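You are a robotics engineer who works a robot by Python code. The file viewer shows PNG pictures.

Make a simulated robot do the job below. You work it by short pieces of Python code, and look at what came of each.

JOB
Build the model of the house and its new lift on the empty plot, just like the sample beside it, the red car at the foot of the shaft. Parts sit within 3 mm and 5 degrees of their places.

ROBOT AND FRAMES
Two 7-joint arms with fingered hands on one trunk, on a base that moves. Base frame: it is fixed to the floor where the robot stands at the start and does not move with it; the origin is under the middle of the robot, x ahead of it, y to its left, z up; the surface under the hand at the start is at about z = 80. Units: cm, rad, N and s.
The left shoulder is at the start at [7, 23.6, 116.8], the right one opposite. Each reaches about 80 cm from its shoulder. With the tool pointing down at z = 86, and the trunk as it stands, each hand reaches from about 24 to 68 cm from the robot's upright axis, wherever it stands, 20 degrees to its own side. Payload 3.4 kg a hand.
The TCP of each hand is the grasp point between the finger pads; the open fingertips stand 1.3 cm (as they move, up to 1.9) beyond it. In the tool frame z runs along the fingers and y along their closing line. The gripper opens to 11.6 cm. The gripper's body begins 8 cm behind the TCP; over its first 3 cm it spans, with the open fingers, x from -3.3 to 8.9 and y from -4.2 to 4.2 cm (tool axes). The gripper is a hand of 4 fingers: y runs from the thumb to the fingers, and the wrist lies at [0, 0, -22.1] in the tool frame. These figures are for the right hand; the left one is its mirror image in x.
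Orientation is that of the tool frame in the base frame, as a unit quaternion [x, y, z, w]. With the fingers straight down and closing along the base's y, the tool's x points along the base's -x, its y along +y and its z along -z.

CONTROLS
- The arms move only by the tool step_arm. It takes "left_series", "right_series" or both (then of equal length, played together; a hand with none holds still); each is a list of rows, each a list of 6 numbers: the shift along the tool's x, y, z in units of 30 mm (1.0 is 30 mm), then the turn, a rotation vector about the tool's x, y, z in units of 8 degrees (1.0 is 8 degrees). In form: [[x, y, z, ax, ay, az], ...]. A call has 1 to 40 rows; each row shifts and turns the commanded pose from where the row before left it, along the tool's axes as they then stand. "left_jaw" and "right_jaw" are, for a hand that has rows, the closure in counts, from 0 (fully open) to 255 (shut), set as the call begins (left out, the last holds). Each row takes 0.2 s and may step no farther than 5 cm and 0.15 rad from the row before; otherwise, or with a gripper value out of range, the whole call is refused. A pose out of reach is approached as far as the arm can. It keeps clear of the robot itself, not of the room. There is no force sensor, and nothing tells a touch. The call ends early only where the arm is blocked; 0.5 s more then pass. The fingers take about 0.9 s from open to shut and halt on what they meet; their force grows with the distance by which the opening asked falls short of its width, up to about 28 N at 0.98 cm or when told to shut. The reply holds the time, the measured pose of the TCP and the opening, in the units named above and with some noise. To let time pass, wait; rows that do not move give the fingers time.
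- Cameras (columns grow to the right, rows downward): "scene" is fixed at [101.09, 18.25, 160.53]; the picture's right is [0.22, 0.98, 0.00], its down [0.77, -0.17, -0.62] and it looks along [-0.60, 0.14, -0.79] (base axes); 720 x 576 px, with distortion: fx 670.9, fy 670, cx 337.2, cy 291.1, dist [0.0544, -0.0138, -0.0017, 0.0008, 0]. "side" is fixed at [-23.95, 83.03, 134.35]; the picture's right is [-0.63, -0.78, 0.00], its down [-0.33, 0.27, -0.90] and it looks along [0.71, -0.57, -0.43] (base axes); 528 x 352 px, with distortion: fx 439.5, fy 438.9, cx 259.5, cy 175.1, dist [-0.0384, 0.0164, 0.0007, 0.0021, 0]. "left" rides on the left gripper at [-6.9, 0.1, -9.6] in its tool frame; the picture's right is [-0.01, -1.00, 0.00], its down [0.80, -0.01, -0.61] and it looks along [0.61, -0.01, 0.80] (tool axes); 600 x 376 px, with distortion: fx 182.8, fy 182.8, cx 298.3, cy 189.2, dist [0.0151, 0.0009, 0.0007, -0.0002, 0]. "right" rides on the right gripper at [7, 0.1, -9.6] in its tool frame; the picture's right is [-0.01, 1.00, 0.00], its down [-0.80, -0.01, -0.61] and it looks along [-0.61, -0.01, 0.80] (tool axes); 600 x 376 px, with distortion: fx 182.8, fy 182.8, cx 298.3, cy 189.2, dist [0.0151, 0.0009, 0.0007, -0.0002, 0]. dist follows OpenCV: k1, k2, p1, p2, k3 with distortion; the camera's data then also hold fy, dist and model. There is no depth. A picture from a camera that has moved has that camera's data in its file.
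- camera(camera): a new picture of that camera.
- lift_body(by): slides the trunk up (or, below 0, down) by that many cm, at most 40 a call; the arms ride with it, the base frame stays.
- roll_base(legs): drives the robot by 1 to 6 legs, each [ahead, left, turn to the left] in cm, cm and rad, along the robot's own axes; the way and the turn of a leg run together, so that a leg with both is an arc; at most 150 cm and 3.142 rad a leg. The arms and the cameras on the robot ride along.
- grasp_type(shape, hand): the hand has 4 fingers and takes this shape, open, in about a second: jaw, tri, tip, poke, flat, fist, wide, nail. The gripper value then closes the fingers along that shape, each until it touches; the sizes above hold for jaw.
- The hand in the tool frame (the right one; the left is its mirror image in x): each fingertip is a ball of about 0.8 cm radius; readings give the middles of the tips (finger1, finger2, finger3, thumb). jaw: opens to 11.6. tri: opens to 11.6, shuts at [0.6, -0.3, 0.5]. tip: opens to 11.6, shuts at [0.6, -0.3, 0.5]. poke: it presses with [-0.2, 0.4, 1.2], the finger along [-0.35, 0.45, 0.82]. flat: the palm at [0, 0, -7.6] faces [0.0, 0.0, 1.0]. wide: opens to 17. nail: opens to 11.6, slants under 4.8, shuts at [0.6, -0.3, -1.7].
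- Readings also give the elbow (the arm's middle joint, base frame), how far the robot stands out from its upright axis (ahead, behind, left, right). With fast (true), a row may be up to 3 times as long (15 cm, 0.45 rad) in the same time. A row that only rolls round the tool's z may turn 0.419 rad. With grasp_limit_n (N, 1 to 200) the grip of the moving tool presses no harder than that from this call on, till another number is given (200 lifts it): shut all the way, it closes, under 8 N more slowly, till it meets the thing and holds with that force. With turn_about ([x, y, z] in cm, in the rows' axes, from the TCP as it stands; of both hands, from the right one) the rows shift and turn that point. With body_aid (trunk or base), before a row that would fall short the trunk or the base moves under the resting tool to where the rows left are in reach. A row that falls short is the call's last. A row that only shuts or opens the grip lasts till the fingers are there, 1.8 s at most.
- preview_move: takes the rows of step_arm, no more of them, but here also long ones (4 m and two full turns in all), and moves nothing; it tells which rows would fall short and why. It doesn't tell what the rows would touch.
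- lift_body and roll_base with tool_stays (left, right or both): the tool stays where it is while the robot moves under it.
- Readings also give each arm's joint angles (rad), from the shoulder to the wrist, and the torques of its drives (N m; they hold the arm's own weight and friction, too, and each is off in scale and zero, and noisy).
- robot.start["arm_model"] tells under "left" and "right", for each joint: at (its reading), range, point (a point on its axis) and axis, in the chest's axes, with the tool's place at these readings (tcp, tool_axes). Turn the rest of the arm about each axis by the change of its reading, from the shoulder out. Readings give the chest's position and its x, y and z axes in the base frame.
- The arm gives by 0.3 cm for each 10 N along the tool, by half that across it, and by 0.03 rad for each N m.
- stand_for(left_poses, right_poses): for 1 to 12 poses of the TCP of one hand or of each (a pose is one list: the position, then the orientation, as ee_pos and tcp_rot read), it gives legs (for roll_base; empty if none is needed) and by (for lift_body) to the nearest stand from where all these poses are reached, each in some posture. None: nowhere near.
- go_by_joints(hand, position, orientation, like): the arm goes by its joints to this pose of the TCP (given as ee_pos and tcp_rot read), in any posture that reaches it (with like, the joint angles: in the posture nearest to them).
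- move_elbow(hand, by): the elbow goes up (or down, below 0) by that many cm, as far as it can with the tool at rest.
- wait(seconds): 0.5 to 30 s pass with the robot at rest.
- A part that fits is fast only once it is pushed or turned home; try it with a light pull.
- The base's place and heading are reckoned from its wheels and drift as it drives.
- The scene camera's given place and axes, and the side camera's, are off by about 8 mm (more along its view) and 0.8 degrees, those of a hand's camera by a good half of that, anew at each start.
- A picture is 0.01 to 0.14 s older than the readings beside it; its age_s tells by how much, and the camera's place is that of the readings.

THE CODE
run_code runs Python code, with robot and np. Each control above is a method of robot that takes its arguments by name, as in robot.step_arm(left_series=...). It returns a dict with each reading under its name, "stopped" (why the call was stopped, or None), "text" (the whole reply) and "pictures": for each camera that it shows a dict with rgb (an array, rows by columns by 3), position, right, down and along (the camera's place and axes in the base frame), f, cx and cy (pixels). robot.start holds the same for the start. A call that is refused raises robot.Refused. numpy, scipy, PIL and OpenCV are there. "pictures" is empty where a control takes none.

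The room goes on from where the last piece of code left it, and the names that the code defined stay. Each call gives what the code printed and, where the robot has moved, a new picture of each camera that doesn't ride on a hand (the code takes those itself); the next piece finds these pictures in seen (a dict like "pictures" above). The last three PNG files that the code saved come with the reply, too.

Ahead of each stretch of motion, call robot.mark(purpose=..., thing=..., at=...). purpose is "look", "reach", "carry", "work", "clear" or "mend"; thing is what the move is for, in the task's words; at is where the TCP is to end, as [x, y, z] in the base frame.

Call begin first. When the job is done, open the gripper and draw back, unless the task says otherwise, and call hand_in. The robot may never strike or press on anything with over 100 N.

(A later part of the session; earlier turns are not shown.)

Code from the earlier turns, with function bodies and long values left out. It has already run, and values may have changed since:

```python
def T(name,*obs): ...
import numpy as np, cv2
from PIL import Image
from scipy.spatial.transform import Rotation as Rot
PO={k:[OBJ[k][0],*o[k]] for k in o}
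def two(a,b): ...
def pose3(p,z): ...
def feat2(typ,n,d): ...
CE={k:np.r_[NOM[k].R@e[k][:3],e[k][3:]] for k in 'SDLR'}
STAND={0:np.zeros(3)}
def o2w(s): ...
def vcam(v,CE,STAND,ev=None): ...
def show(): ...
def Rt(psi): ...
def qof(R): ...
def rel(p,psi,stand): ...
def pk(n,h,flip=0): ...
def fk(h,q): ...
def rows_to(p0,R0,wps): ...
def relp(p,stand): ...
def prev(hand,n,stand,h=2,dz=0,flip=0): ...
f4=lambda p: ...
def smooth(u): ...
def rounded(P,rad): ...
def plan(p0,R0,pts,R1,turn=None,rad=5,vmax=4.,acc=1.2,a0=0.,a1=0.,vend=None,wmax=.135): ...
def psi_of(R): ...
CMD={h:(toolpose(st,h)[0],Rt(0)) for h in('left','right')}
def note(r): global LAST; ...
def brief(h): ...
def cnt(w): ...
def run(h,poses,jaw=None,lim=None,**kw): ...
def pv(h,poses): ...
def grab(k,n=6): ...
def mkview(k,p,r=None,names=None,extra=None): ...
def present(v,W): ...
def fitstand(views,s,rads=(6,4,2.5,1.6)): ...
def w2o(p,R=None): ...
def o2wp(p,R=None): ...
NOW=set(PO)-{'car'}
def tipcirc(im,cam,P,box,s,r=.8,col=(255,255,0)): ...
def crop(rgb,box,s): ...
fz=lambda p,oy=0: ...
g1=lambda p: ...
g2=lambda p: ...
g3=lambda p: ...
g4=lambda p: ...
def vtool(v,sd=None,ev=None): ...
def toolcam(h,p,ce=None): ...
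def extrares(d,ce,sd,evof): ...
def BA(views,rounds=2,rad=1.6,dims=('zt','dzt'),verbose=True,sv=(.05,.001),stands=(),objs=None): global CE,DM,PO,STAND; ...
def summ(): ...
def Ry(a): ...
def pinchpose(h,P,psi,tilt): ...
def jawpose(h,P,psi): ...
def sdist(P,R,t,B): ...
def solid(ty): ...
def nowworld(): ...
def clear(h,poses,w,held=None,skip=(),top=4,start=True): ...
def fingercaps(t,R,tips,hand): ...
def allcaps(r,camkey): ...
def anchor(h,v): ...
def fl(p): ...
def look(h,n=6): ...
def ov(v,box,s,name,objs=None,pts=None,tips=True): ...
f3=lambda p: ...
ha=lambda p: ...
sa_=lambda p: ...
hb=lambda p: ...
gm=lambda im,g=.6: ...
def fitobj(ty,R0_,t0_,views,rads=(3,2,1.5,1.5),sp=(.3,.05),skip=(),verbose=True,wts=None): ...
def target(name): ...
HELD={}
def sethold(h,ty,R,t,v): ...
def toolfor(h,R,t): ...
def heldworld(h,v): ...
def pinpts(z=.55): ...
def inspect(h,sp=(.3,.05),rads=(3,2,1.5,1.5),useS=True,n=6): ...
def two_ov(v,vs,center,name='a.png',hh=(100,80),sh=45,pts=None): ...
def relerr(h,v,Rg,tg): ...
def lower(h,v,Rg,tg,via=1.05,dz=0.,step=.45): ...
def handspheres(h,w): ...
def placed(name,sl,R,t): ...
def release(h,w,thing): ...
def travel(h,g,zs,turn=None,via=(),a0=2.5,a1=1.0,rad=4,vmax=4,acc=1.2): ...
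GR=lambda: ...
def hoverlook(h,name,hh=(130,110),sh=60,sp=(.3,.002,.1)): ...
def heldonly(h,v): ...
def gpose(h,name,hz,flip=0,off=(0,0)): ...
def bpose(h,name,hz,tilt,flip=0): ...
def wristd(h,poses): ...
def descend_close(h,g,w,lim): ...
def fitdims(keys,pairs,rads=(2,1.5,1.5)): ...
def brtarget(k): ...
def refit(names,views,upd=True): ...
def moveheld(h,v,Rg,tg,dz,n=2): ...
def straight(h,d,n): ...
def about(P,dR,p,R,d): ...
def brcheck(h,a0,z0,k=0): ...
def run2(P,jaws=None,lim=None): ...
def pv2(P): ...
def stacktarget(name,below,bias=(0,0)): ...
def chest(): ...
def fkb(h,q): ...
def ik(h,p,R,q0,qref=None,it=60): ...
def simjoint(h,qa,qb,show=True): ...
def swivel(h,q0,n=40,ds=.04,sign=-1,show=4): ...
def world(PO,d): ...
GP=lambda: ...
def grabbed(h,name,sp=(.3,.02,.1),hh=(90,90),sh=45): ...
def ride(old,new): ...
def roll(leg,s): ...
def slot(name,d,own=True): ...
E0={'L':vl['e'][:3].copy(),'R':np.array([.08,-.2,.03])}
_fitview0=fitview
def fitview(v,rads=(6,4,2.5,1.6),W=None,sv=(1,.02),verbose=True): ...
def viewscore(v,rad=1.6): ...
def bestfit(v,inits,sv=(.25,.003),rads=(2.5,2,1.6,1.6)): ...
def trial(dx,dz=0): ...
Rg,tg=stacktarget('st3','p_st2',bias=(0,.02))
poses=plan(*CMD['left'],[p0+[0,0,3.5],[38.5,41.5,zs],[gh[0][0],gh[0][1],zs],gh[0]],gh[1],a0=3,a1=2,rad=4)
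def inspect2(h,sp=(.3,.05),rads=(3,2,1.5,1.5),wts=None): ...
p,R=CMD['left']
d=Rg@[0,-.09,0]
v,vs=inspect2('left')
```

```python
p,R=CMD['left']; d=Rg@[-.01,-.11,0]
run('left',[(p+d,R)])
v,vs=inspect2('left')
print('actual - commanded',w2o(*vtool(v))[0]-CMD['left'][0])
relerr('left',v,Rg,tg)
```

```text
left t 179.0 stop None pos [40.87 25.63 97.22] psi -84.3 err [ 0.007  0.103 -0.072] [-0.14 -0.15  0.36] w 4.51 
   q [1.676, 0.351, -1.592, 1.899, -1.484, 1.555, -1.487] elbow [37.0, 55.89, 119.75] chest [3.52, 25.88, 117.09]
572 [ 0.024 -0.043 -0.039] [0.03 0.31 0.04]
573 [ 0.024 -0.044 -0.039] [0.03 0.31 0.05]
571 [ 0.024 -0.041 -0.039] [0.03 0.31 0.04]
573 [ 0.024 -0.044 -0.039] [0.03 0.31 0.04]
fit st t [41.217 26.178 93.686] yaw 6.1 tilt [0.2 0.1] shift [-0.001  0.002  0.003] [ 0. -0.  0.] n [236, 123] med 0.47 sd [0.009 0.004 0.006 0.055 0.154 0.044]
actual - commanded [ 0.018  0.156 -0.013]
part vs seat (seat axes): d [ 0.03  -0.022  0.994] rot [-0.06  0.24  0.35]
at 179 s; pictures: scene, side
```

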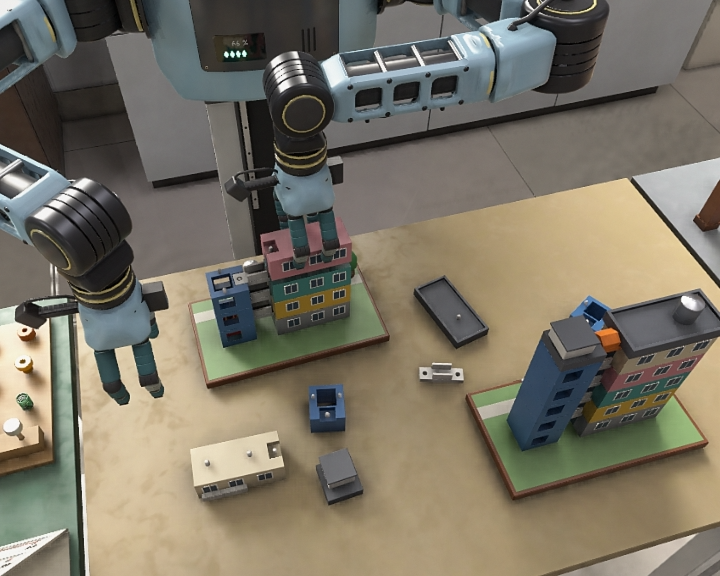

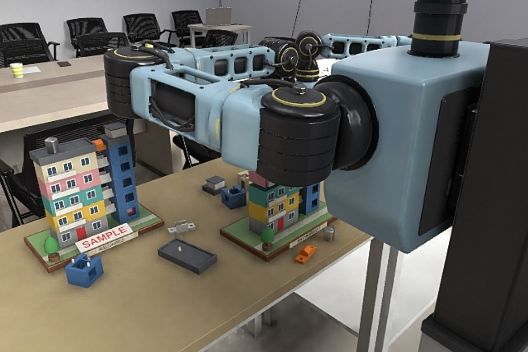

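```python
robot.mark(purpose='carry',thing='pink storey',at=fl(toolfor('left',Rg,tg)[0]))
p,R=CMD['left']; d=Rg@[0,.03,0]
run('left',[(p+d*.5+[0,0,-.3],R),(p+d+[0,0,-.7],R),(p+d+[0,0,-1.08],R)])
v,vs=inspect2('left')
print('actual - commanded',w2o(*vtool(v))[0]-CMD['left'][0])
relerr('left',v,Rg,tg); two_ov(v,vs,tg+[0,0,2.],hh=(110,110),sh=55)
```

```text
left t 180.0 stop None pos [40.9  25.79 96.27] psi -84.3 err [0.04  0.233 0.058] [-0.14 -0.15  0.36] w 4.51 
   q [1.66, 0.354, -1.607, 1.906, -1.506, 1.539, -1.484] elbow [37.1, 55.96, 119.45] chest [3.52, 25.87, 117.09]
582 [ 0.107 -0.061  0.111] [0.16 0.35 0.03]
583 [ 0.107 -0.06   0.111] [0.16 0.35 0.03]
582 [ 0.108 -0.063  0.112] [0.17 0.35 0.03]
581 [ 0.107 -0.061  0.111] [0.17 0.35 0.03]
fit st t [41.198 26.223 92.714] yaw 6.1 tilt [-0.1 -0.1] shift [ 0.018  0.012 -0.002] [ 0.2 -0.3 -0.1] n [243, 127] med 0.46 sd [0.009 0.004 0.006 0.052 0.153 0.044]
actual - commanded [-0.016  0.16   0.096]
part vs seat (seat axes): d [0.015 0.024 0.022] rot [ 0.1  -0.11  0.26]
at 180 s; pictures: scene, side, a.png
```

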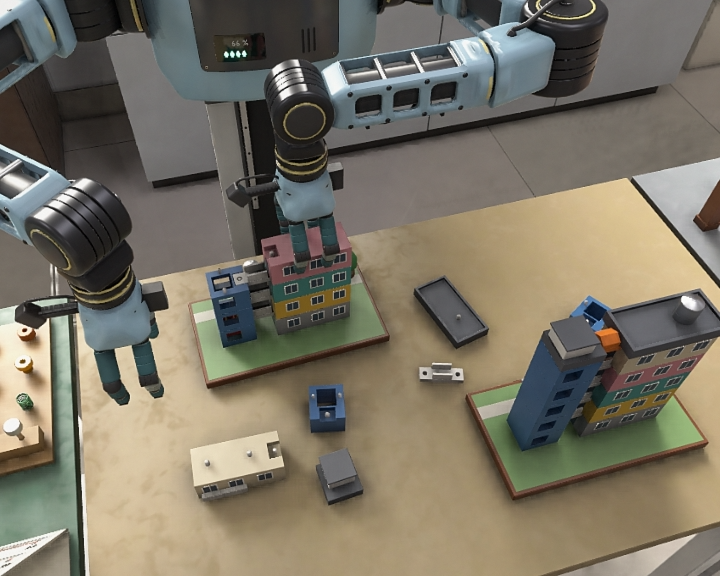

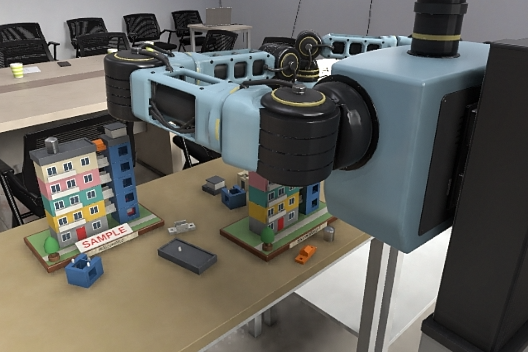

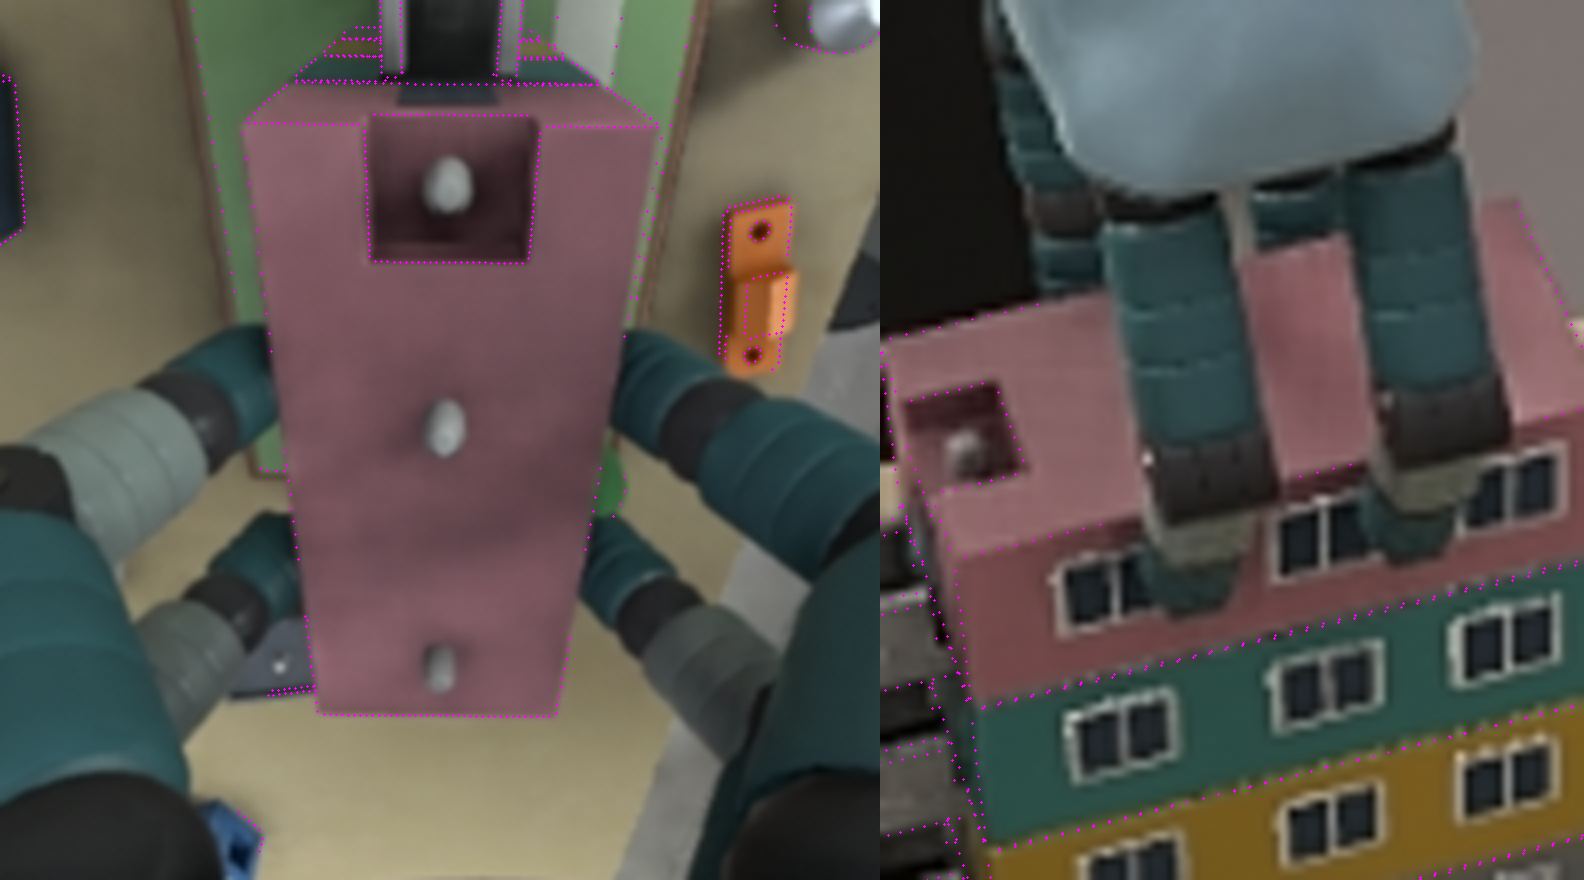

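```python
ty,R,t=v['extra']['held']; placed('p_st3','st3',R,t); anchor('left',v)
release('left',6.6,'pink storey')
gs=gpose('left','se',3.05,0,(0,-.1)); ghs=(gs[0]+[0,0,5.5],gs[1]); p0=CMD['left'][0]
pl=plan(*CMD['left'],[p0+[0,0,4.6],[44,40,p0[2]+4.6],[ghs[0][0]-.8,ghs[0][1]-1,ghs[0][2]+3],ghs[0]],ghs[1],a0=4,a1=1,rad=4)
wristd('left',pl+[gs]); clear('left',pl+[gs],6.6,top=8); pv('left',pl+plan(*ghs,[gs[0]],gs[1],acc=.9)); print(np.array([p for p,R in pl]).round(1))
```

```text
left t 181.2 stop None pos [40.9  25.64 96.26] psi -84.3 err [ 0.056 -0.076 -0.048] [-0.14 -0.23  0.01] w 6.58 
   q [1.658, 0.354, -1.609, 1.906, -1.506, 1.539, -1.485] elbow [37.26, 55.9, 119.08] chest [3.51, 25.89, 117.09]
wrist distance 35.4 .. 45.5
clear [('p_st3', (0.75, 0)), ('se', (1.0, 16)), ('splot', (1.41, 16)), ('s_tree', (1.55, 16)), ('table', (2.04, 16)), ('p_st2', (2.91, 0)), ('s_st3', (4.13, 15)), ('s_st2', (4.14, 16))] of 17
preview 21 rows: every row is in reach
[[ 40.8  25.7  97.1]
 [ 40.9  26.   99. ]
 [ 41.4  28.2 100.8]
 [ 42.2  31.8 100.9]
 [ 43.   35.3 100.9]
 [ 43.8  38.8 100.7]
 [ 44.6  42.3 100. ]
 [ 45.5  45.6  98.9]
 [ 46.3  48.9  97.6]
 [ 47.2  52.2  96.4]
 [ 48.1  55.5  95.2]
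 [ 48.9  58.8  94. ]
 [ 49.8  62.   92.7]
 [ 50.6  64.3  91.1]
 [ 51.   65.3  89.6]
 [ 51.2  65.5  88.9]]
at 181 s; pictures: scene, side
```

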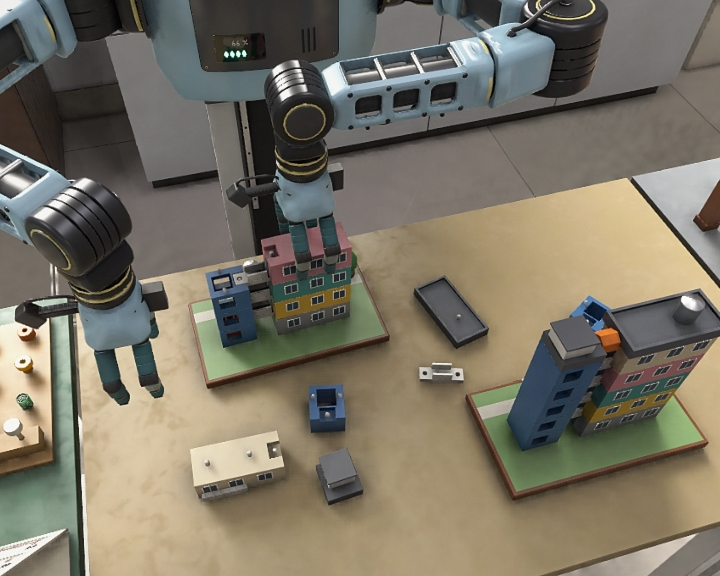

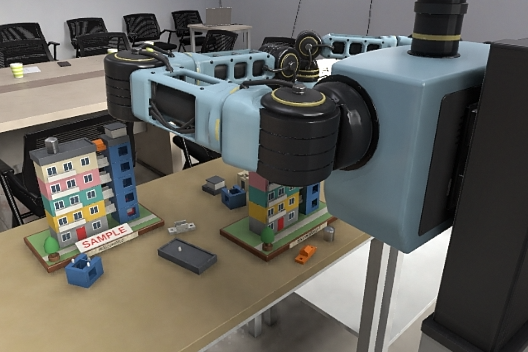

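```python
robot.mark(purpose='reach',thing='blue shaft piece',at=fl(gs[0]))
run('left',pl)
vl,vs,Rb,tb=hoverlook('left','se',hh=(100,90),sh=45)
print(PO['se'])
ov(vl,(0,0,600,376),3,'b.png')
refit(['p_st3','p_sh2'],[vs],upd=False)
```

```text
left t 185.8 stop None pos [51.32 65.42 88.83] psi -56.9 err [ 0.084 -0.08  -0.035] [-0.02 -0.51  0.01] w 6.57 
   q [1.503, 1.241, -1.669, 1.628, -1.607, 1.4, -2.162] elbow [22.2, 74.42, 116.2] chest [3.59, 25.94, 117.12]
view L e [0.119 0.11  0.153] [-0.35  0.08  0.03] med px 0.18 n 342
fit sh t [51.279 66.043 79.566] yaw -146.4 tilt [-0.1  0. ] shift [-0.014  0.023 -0.066] [-0.  -0.1  0. ] n [268, 66] med 0.37 sd [0.009 0.009 0.016 0.098 0.104 0.113]
['sh', np.float64(51.2930173055015), np.float64(66.02022544231131), np.float64(-2.5559735234368772)]
fit st t [41.216 26.214 92.747] yaw 6.1 tilt [-0.2 -0. ] shift [ 0.018 -0.009  0.055] [ 0.  -0.2  0.1] n [179] med 0.28 sd [0.05  0.013 0.055 0.142 0.124 0.154]
fit sh t [42.282 15.206 88.883] yaw 5.5 tilt [-0.1 -0.1] shift [-0.008 -0.004  0.012] [ 0.1 -0.1  0.1] n [163] med 0.37 sd [0.061 0.01  0.071 0.133 0.145 0.191]
at 186 s; pictures: scene, side, a.png, b.png
```

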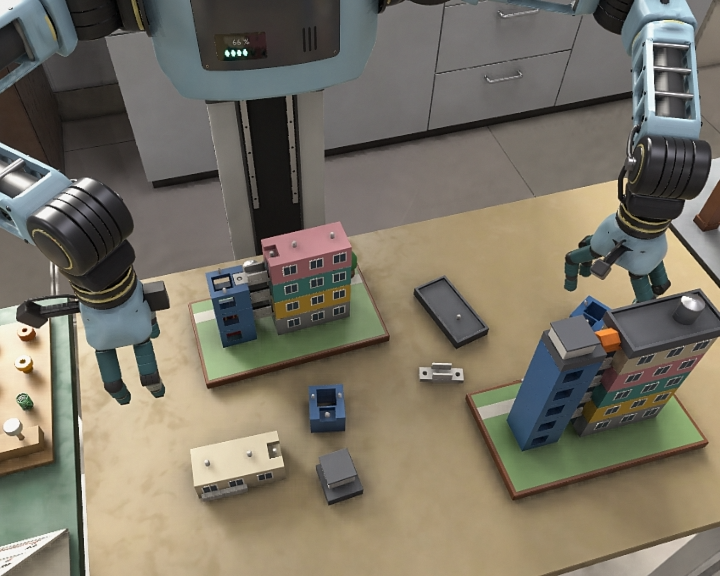

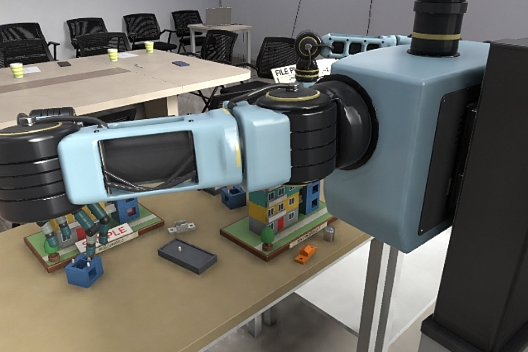

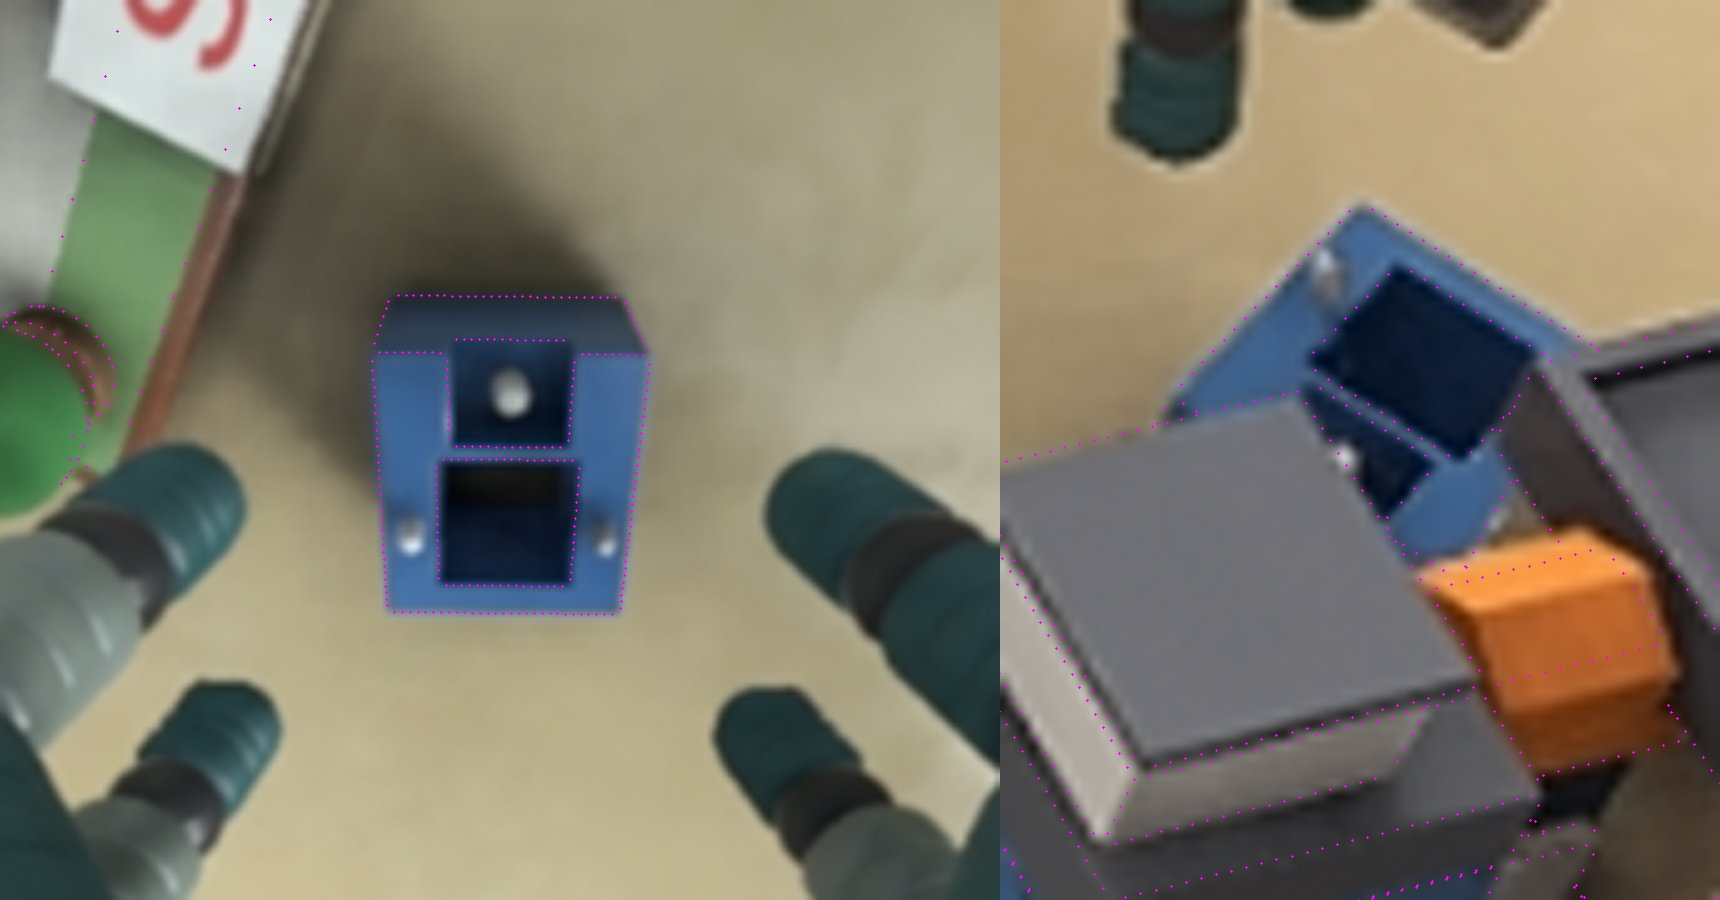

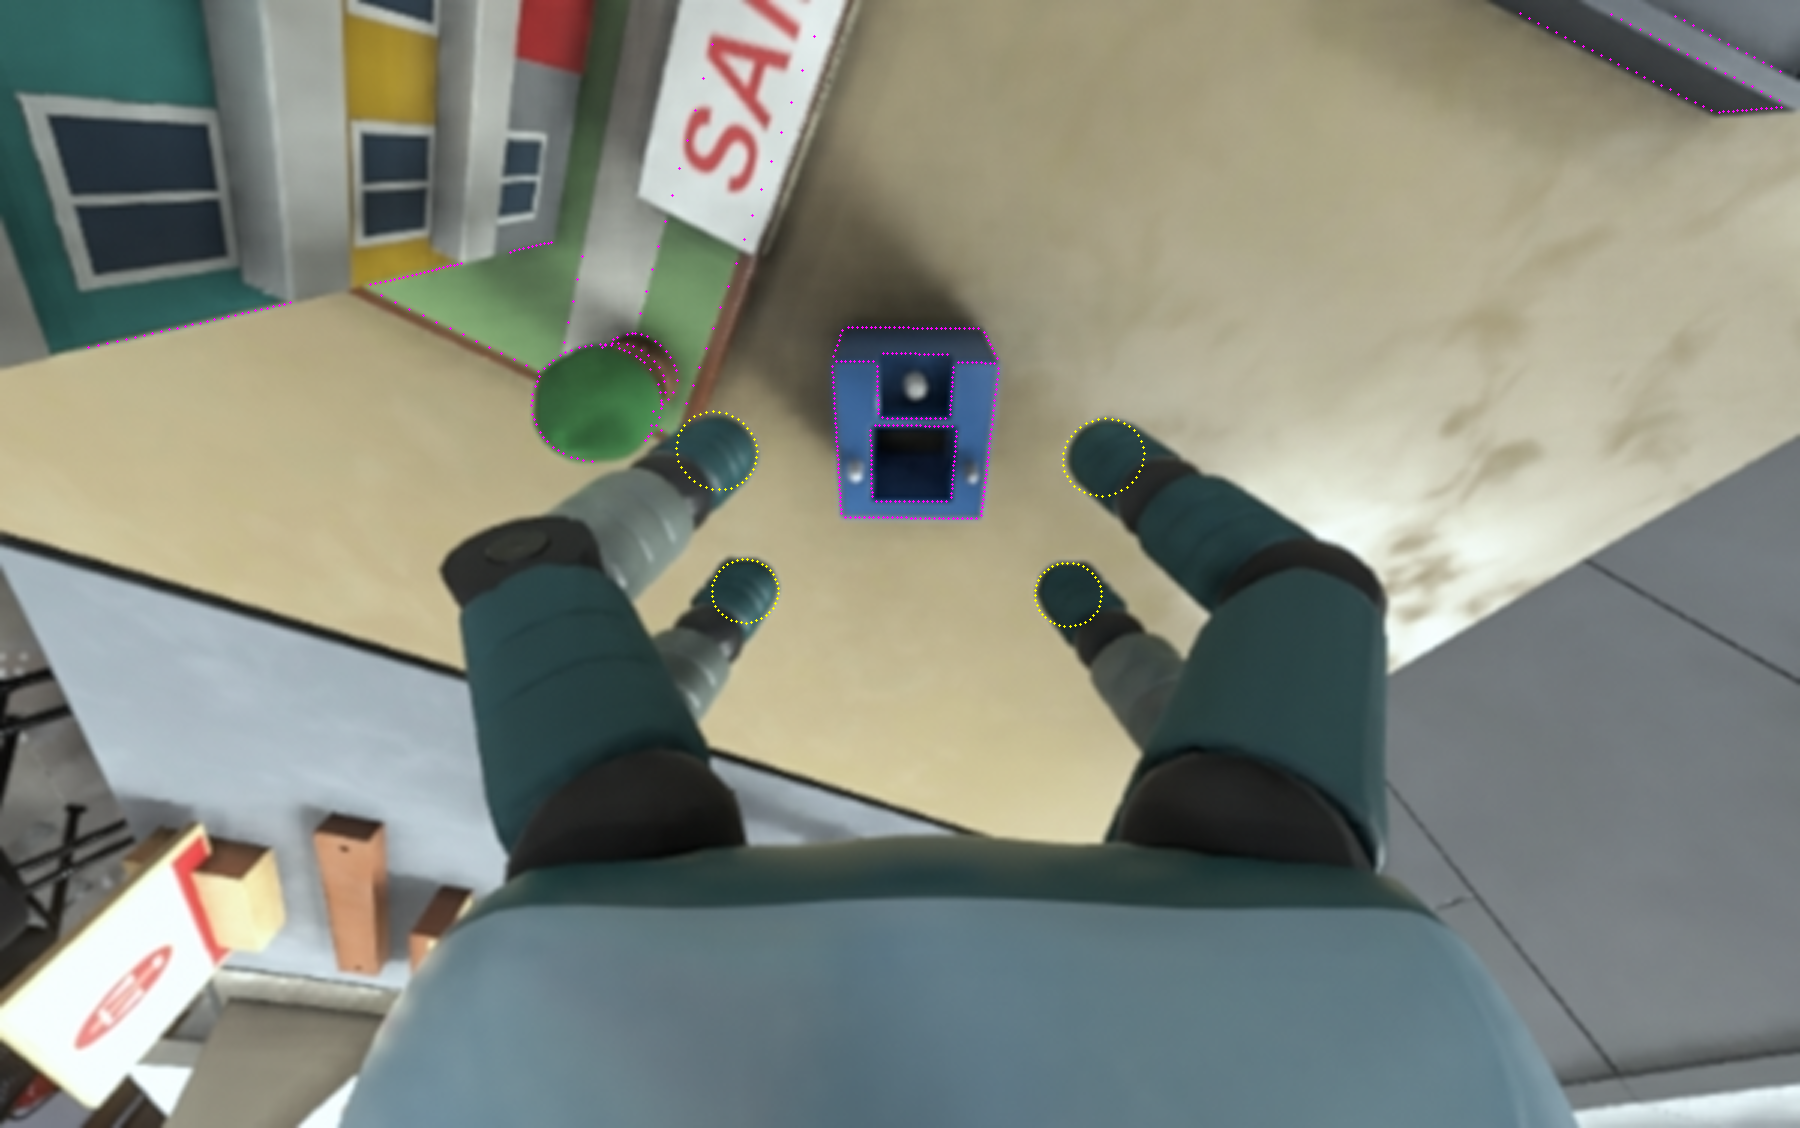

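```python
PO['se'][1:4]=[51.285,66.03,np.radians(-146.4)]
g=gpose('left','se',3.05,0,(0,-.1))
descend_close('left',g,None,16)
v,vs=grabbed('left','se',hh=(90,90),sh=45)
print(HELD['left'][2],np.degrees(Rot.from_matrix(HELD['left'][1]).as_euler('xyz')).round(1))
PO['p_st3'][1:4]=[41.2,26.218,np.radians(6.07)]; PO['p_sh2'][1:4]=[42.295,15.206,np.radians(5.43)]
Rg,tg=stacktarget('sh3','p_sh2',bias=(0,-.02))
gh=toolfor('left',Rg,tg+[0,0,1.9]); p0=CMD['left'][0]; zs=gh[0][2]+1.0
print(gh[0],np.degrees(np.arctan2(-gh[1][1,0],-gh[1][0,0])))
poses=plan(*CMD['left'],[p0+[-.5,0,7],[49.5,50,zs],[50.5,24,zs],[gh[0][0]+1,gh[0][1]+.3,zs],gh[0]],gh[1],turn=152,a0=7,a1=3,rad=5)
wristd('left',poses); clear('left',poses,5,held=HELD['left'],start=False,top=10); pv('left',poses+[toolfor('left',Rg,tg)])
print(np.array([np.r_[p,psi_of(R)] for p,R in poses]).round(1))
```

```text
left t 187.3 stop None pos [51.27 65.44 83.43] psi -56.9 err [ 0.042 -0.07   0.065] [ 0.16  0.05 -0.04] w 6.57 
   q [1.398, 1.199, -1.702, 1.569, -1.637, 1.278, -2.171] elbow [22.87, 74.1, 114.46] chest [3.59, 25.95, 117.12]
left t 188.8 stop None pos [51.28 65.44 83.41] psi -56.9 err [ 0.052 -0.07   0.045] [ 0.16  0.05 -0.04] w 4.12 
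   q [1.398, 1.199, -1.702, 1.569, -1.637, 1.278, -2.171] elbow [22.87, 74.1, 114.46] chest [3.6, 25.96, 117.12]
[[-1.92, 2.95, 0.53], [1.88, 2.89, 0.55], [1.93, -2.66, 0.3], [-1.9, -2.62, 0.4]]
view L e [ 0.207  0.213 -0.267] [ 0.   -0.    0.01] med px 0.08 n 120
fit sh t [51.44  66.229 79.377] yaw -146.3 tilt [-0.2  0.2] shift [ 0.155  0.199 -0.255] [-0.2 -0.2  0.1] n [296, 18] med 0.35 sd [0.012 0.009 0.01  0.134 0.178 0.133]
[-0.112  0.038  3.744] [-179.6   -0.   -90.2]
below is off by [-0.002 -0.027] yaw -0.37
[41.953 14.597 98.337] 95.08609750129669
wrist distance 39.5 .. 47.4
clear [('p_st3/part', (-0.39, 25)), ('p_br2/part', (0.79, 28)), ('p_sh2/part', (1.09, 28)), ('p_st3', (1.1, 25)), ('table/part', (1.5, 0)), ('s_tree', (2.33, 0)), ('p_st2/part', (2.92, 25)), ('splot', (2.93, 0)), ('splot/part', (3.03, 0)), ('table', (3.53, 0))] of 30
preview 31 rows: every row is in reach
[[ 51.3  65.7  83.9 -57. ]
 [ 51.1  65.7  85.9 -57. ]
 [ 50.9  64.9  88.9 -57. ]
 [ 50.6  62.7  91.7 -55. ]
 [ 50.4  60.5  93.2 -49.4]
 [ 50.2  58.7  94.2 -42.9]
 [ 50.1  57.   95.2 -36.4]
 [ 50.   55.3  96.2 -29.9]
 [ 49.8  53.5  97.2 -23.3]
 [ 49.7  51.7  98.1 -16.8]
 [ 49.6  49.8  98.7 -10.2]
 [ 49.6  47.9  99.1  -3.7]
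 [ 49.7  45.9  99.3   2.8]
 [ 49.7  43.9  99.3   9.4]
 [ 49.8  41.9  99.3  15.9]
 [ 49.9  39.9  99.3  22.4]
 [ 50.   37.9  99.3  29. ]
 [ 50.   35.9  99.3  35.5]
 [ 50.1  33.8  99.3  42.1]
 [ 50.2  31.8  99.3  48.6]
 [ 50.3  29.8  99.3  55.1]
 [ 50.3  27.8  99.3  61.7]
 [ 50.1  25.8  99.3  68.2]
 [ 49.5  23.9  99.3  74.7]
 [ 48.7  22.1  99.3  81.3]
 [ 47.5  20.4  99.3  87.7]
 [ 45.8  18.4  99.3  93.2]
 [ 43.9  16.2  99.2  95.1]
 [ 42.5  14.9  98.8  95.1]
 [ 42.   14.6  98.3  95.1]]
at 189 s; pictures: scene, side, b.png
```

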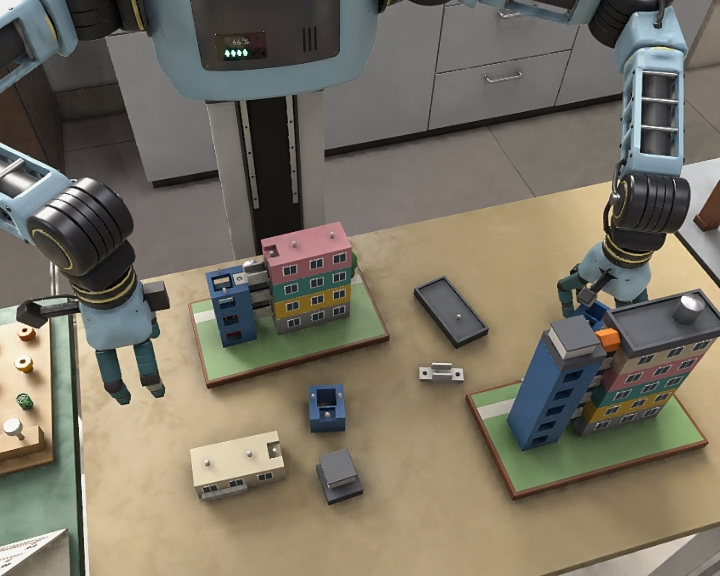

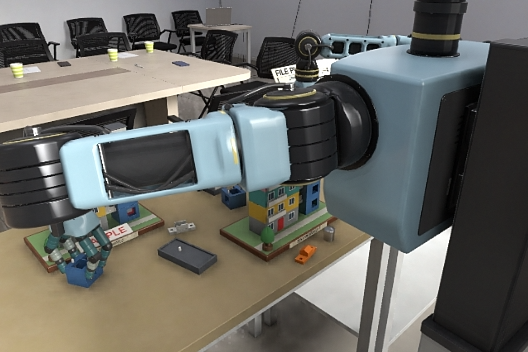

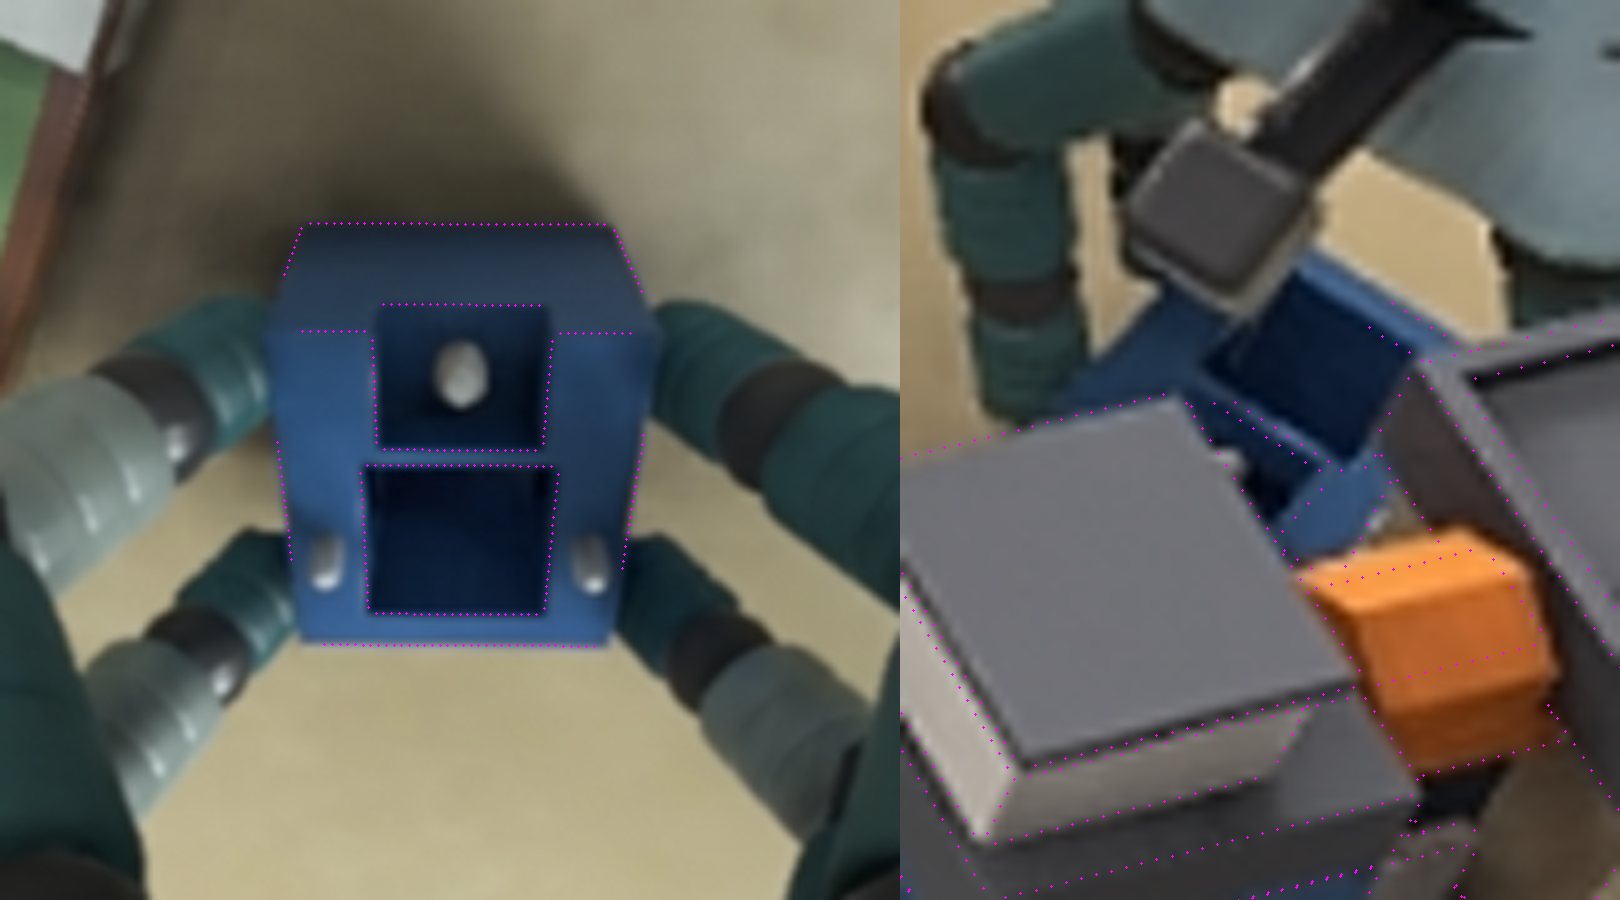

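```python
CMD['left']=(CMD['left'][0]-np.array([.13,.17,-.24]),CMD['left'][1]); E0['L']=np.array([.08,.0,.05])
p0=CMD['left'][0]; zs=102.6
poses=plan(*CMD['left'],[p0+[-.3,0,8],[47,44,zs],[gh[0][0],gh[0][1],zs],gh[0]],gh[1],turn=152,a0=6,a1=4,rad=3.5,acc=1.0)
wristd('left',poses); clear('left',poses,5,held=HELD['left'],start=False,top=10); pv('left',poses+[toolfor('left',Rg,tg)])
print(np.array([np.r_[p,psi_of(R)] for p,R in poses]).round(1))
```

```text
wrist distance 37.8 .. 47.2
clear [('p_br2/part', (0.79, 29)), ('p_sh2/part', (1.09, 29)), ('table/part', (1.5, 0)), ('p_st3/part', (1.51, 23)), ('s_tree', (2.46, 0)), ('splot', (2.98, 0)), ('splot/part', (3.1, 0)), ('p_st3', (3.18, 29)), ('table', (3.52, 0)), ('p_sh2', (3.54, 29))] of 31
preview 32 rows: every row is in reach
[[ 51.2  65.5  84.1 -57. ]
 [ 51.1  65.5  85.7 -57. ]
 [ 51.   65.5  88.3 -57. ]
 [ 50.7  64.4  91.4 -55.3]
 [ 50.3  62.2  93.1 -50. ]
 [ 50.   60.3  94.1 -43.7]
 [ 49.6  58.5  95.  -37.2]
 [ 49.3  56.7  95.9 -30.8]
 [ 49.   55.   96.9 -24.3]
 [ 48.7  53.2  97.8 -17.9]
 [ 48.3  51.4  98.8 -11.4]
 [ 48.   49.6  99.7  -5. ]
 [ 47.7  47.8 100.6   1.5]
 [ 47.4  46.  101.5   7.9]
 [ 47.   44.  102.2  14.4]
 [ 46.7  42.1 102.5  20.8]
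 [ 46.3  40.  102.6  27.3]
 [ 46.   38.  102.6  33.7]
 [ 45.6  36.  102.6  40.2]
 [ 45.3  34.  102.6  46.6]
 [ 44.9  32.  102.6  53.1]
 [ 44.6  29.9 102.6  59.5]
 [ 44.2  27.9 102.6  66. ]
 [ 43.9  25.9 102.6  72.4]
 [ 43.5  23.9 102.6  78.9]
 [ 43.2  21.9 102.6  85.3]
 [ 42.8  19.5 102.6  91.3]
 [ 42.3  16.5 102.4  94.9]
 [ 42.   14.8 100.7  95.1]
 [ 42.   14.6  99.   95.1]
 [ 42.   14.6  98.3  95.1]]
at 189 s; pictures: scene, side
```

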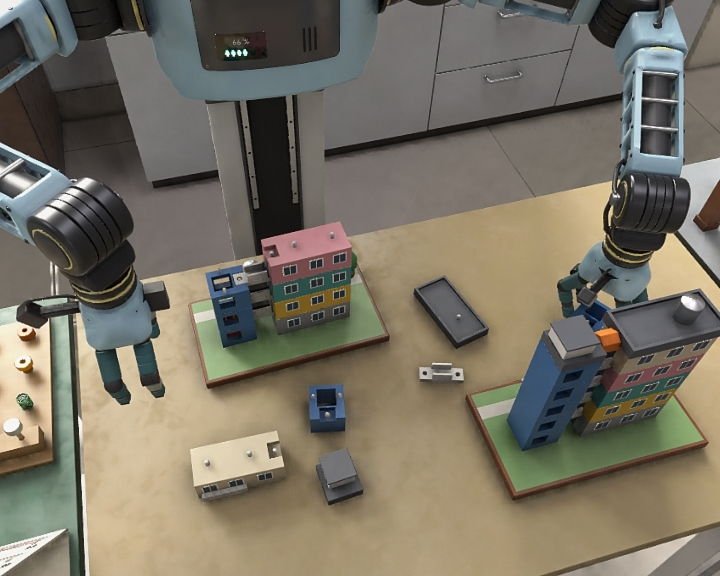

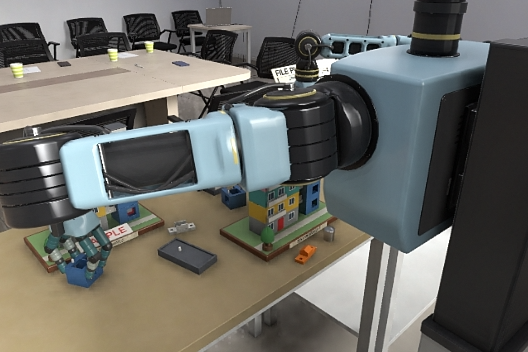

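```python
robot.mark(purpose='carry',thing='blue shaft piece',at=fl(toolfor('left',Rg,tg)[0]))
run('left',poses)
v,vs=inspect2('left')
print('actual - commanded',w2o(*vtool(v))[0]-CMD['left'][0])
refit(['p_st3','p_sh2','p_br2'],[v,vs],upd=False)
relerr('left',v,Rg,tg); two_ov(v,vs,tg+[0,0,2.],hh=(100,100),sh=45)
```

```text
left t 196.3 stop None pos [41.92 14.58 98.02] psi 94.9 err [-0.033 -0.017 -0.317] [ 0.31  0.12 -0.14] w 4.12 
   q [1.799, -0.059, -1.681, 1.466, -1.333, 1.475, 1.597] elbow [36.86, 44.8, 122.65] chest [3.63, 25.85, 116.75]
531 [-0.006 -0.133  0.182] [ 0.07  0.12 -0.02]
530 [-0.006 -0.133  0.183] [ 0.07  0.12 -0.02]
531 [-0.006 -0.134  0.182] [ 0.07  0.12 -0.02]
531 [-0.006 -0.133  0.182] [ 0.07  0.12 -0.02]
fit sh t [42.189 15.305 94.366] yaw 5.9 tilt [-0.2 -3.7] shift [ 0.025  0.07  -0.024] [ 3.2 -0.4  0.3] n [252, 44] med 0.35 sd [0.011 0.007 0.009 0.113 0.169 0.125]
actual - commanded [-0.119 -0.006 -0.202]
fit st t [41.179 26.214 92.713] yaw 6.5 tilt [-0.1  0.1] shift [-0.021 -0.004  0.021] [-0.1 -0.1  0.4] n [147, 176] med 0.46 sd [0.01  0.007 0.01  0.102 0.125 0.083]
fit sh t [42.36  15.208 89.069] yaw 5.7 tilt [0.2 0.1] shift [0.065 0.002 0.197] [-0.1  0.2  0.3] n [82, 99] med 0.54 sd [0.013 0.008 0.014 0.126 0.155 0.175]
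fit br t [41.909 19.227 91.946] yaw 4.7 tilt [-0.   0.1] shift [-0.016  0.027  0.074] [-0.1 -0.  -0.7] n [108, 32] med 0.41 sd [0.006 0.014 0.017 0.165 0.167 0.232]
part vs seat (seat axes): d [-0.098  0.102  1.675] rot [ 3.62 -0.55  0.21]
at 196 s; pictures: scene, side, a.png
```

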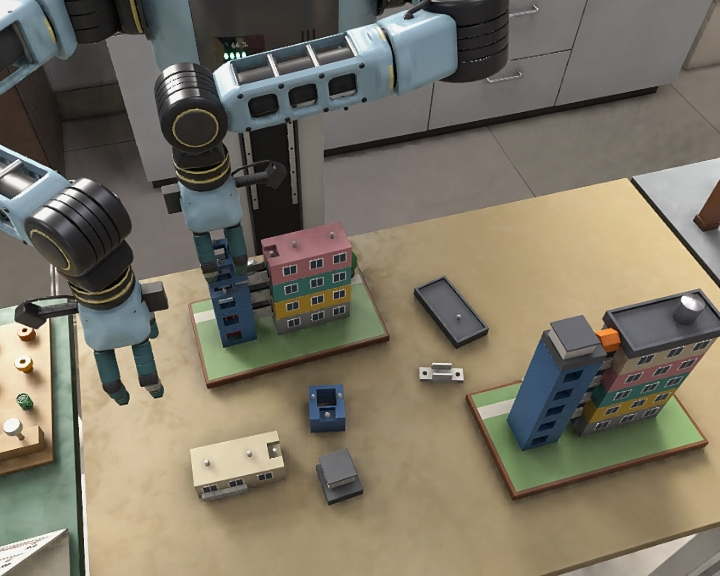

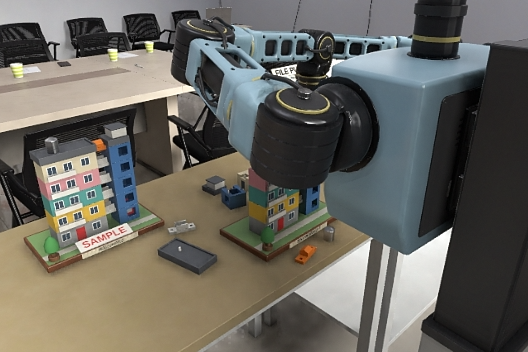

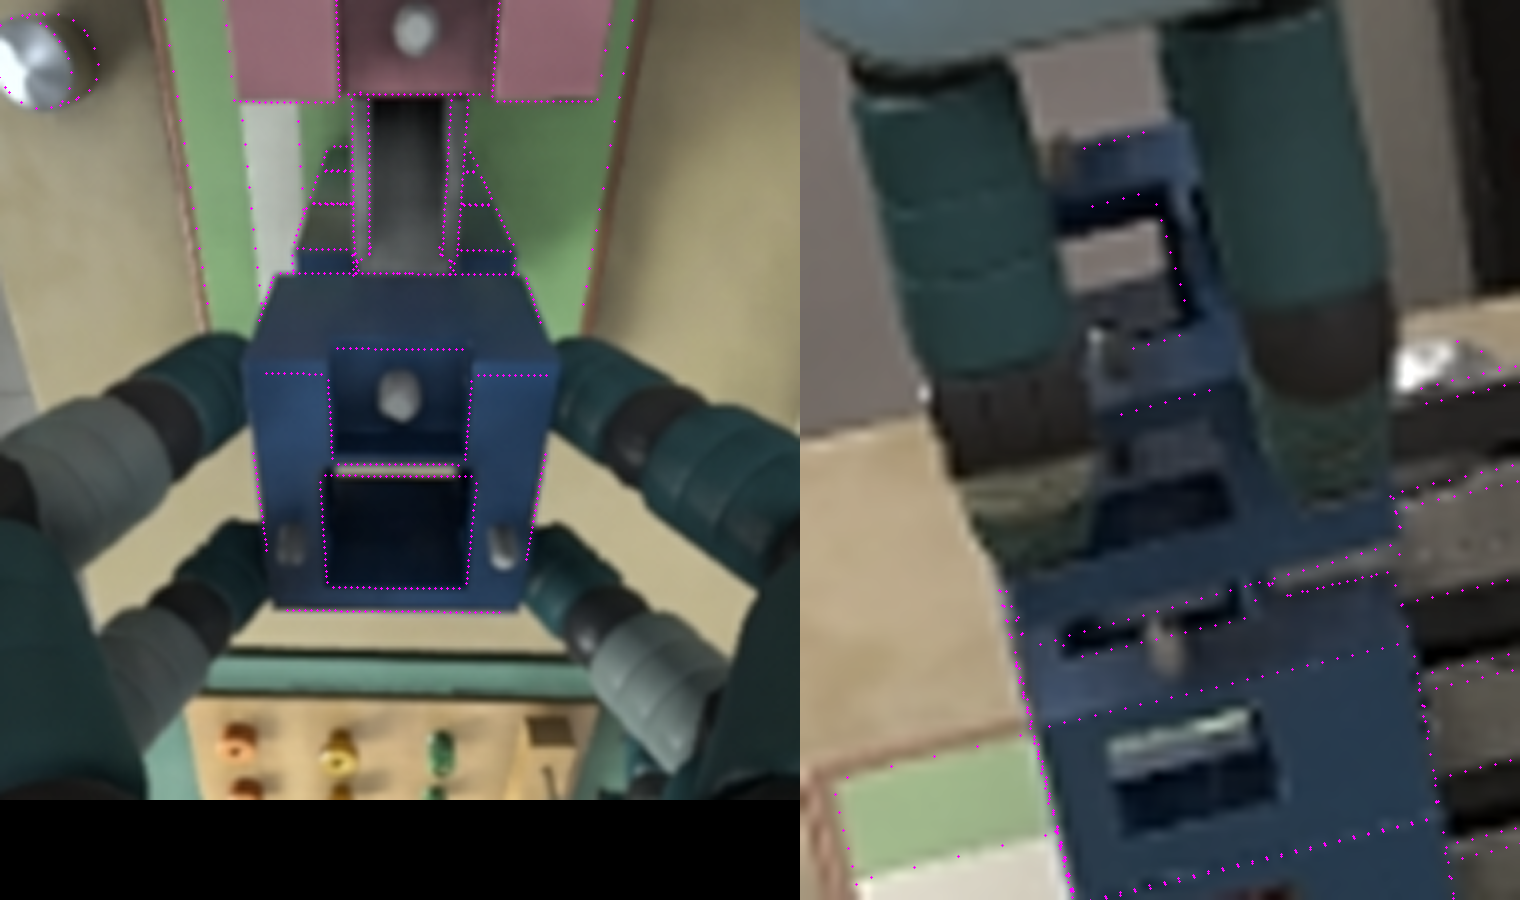

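```python
Hfit=HELD['left']
Hold=('sh',Rot.from_euler('xyz',[-179.6,0,-90.2],degrees=True).as_matrix(),np.array([-.112,.038,3.744]))
HELD['left']=Hold; v['extra']={'held':heldworld('left',v)}
u=vcam(v,CE,STAND).proj(tg+[0,0,4])[0]; box=(u[0]-55,u[1]-65,u[0]+55,u[1]+65)
a=ov(v,box,8,None,tips=False)
im=Image.fromarray(v['rgb']).crop([int(round(x)) for x in box]).resize((a.shape[1],a.shape[0]),Image.BICUBIC); im=np.clip(255*(np.array(im)/255.)**.7*1.2,0,255).astype(np.uint8)
Image.fromarray(np.hstack([a,im])).save('a.png')
```

```text
at 196 s; pictures: a.png
```

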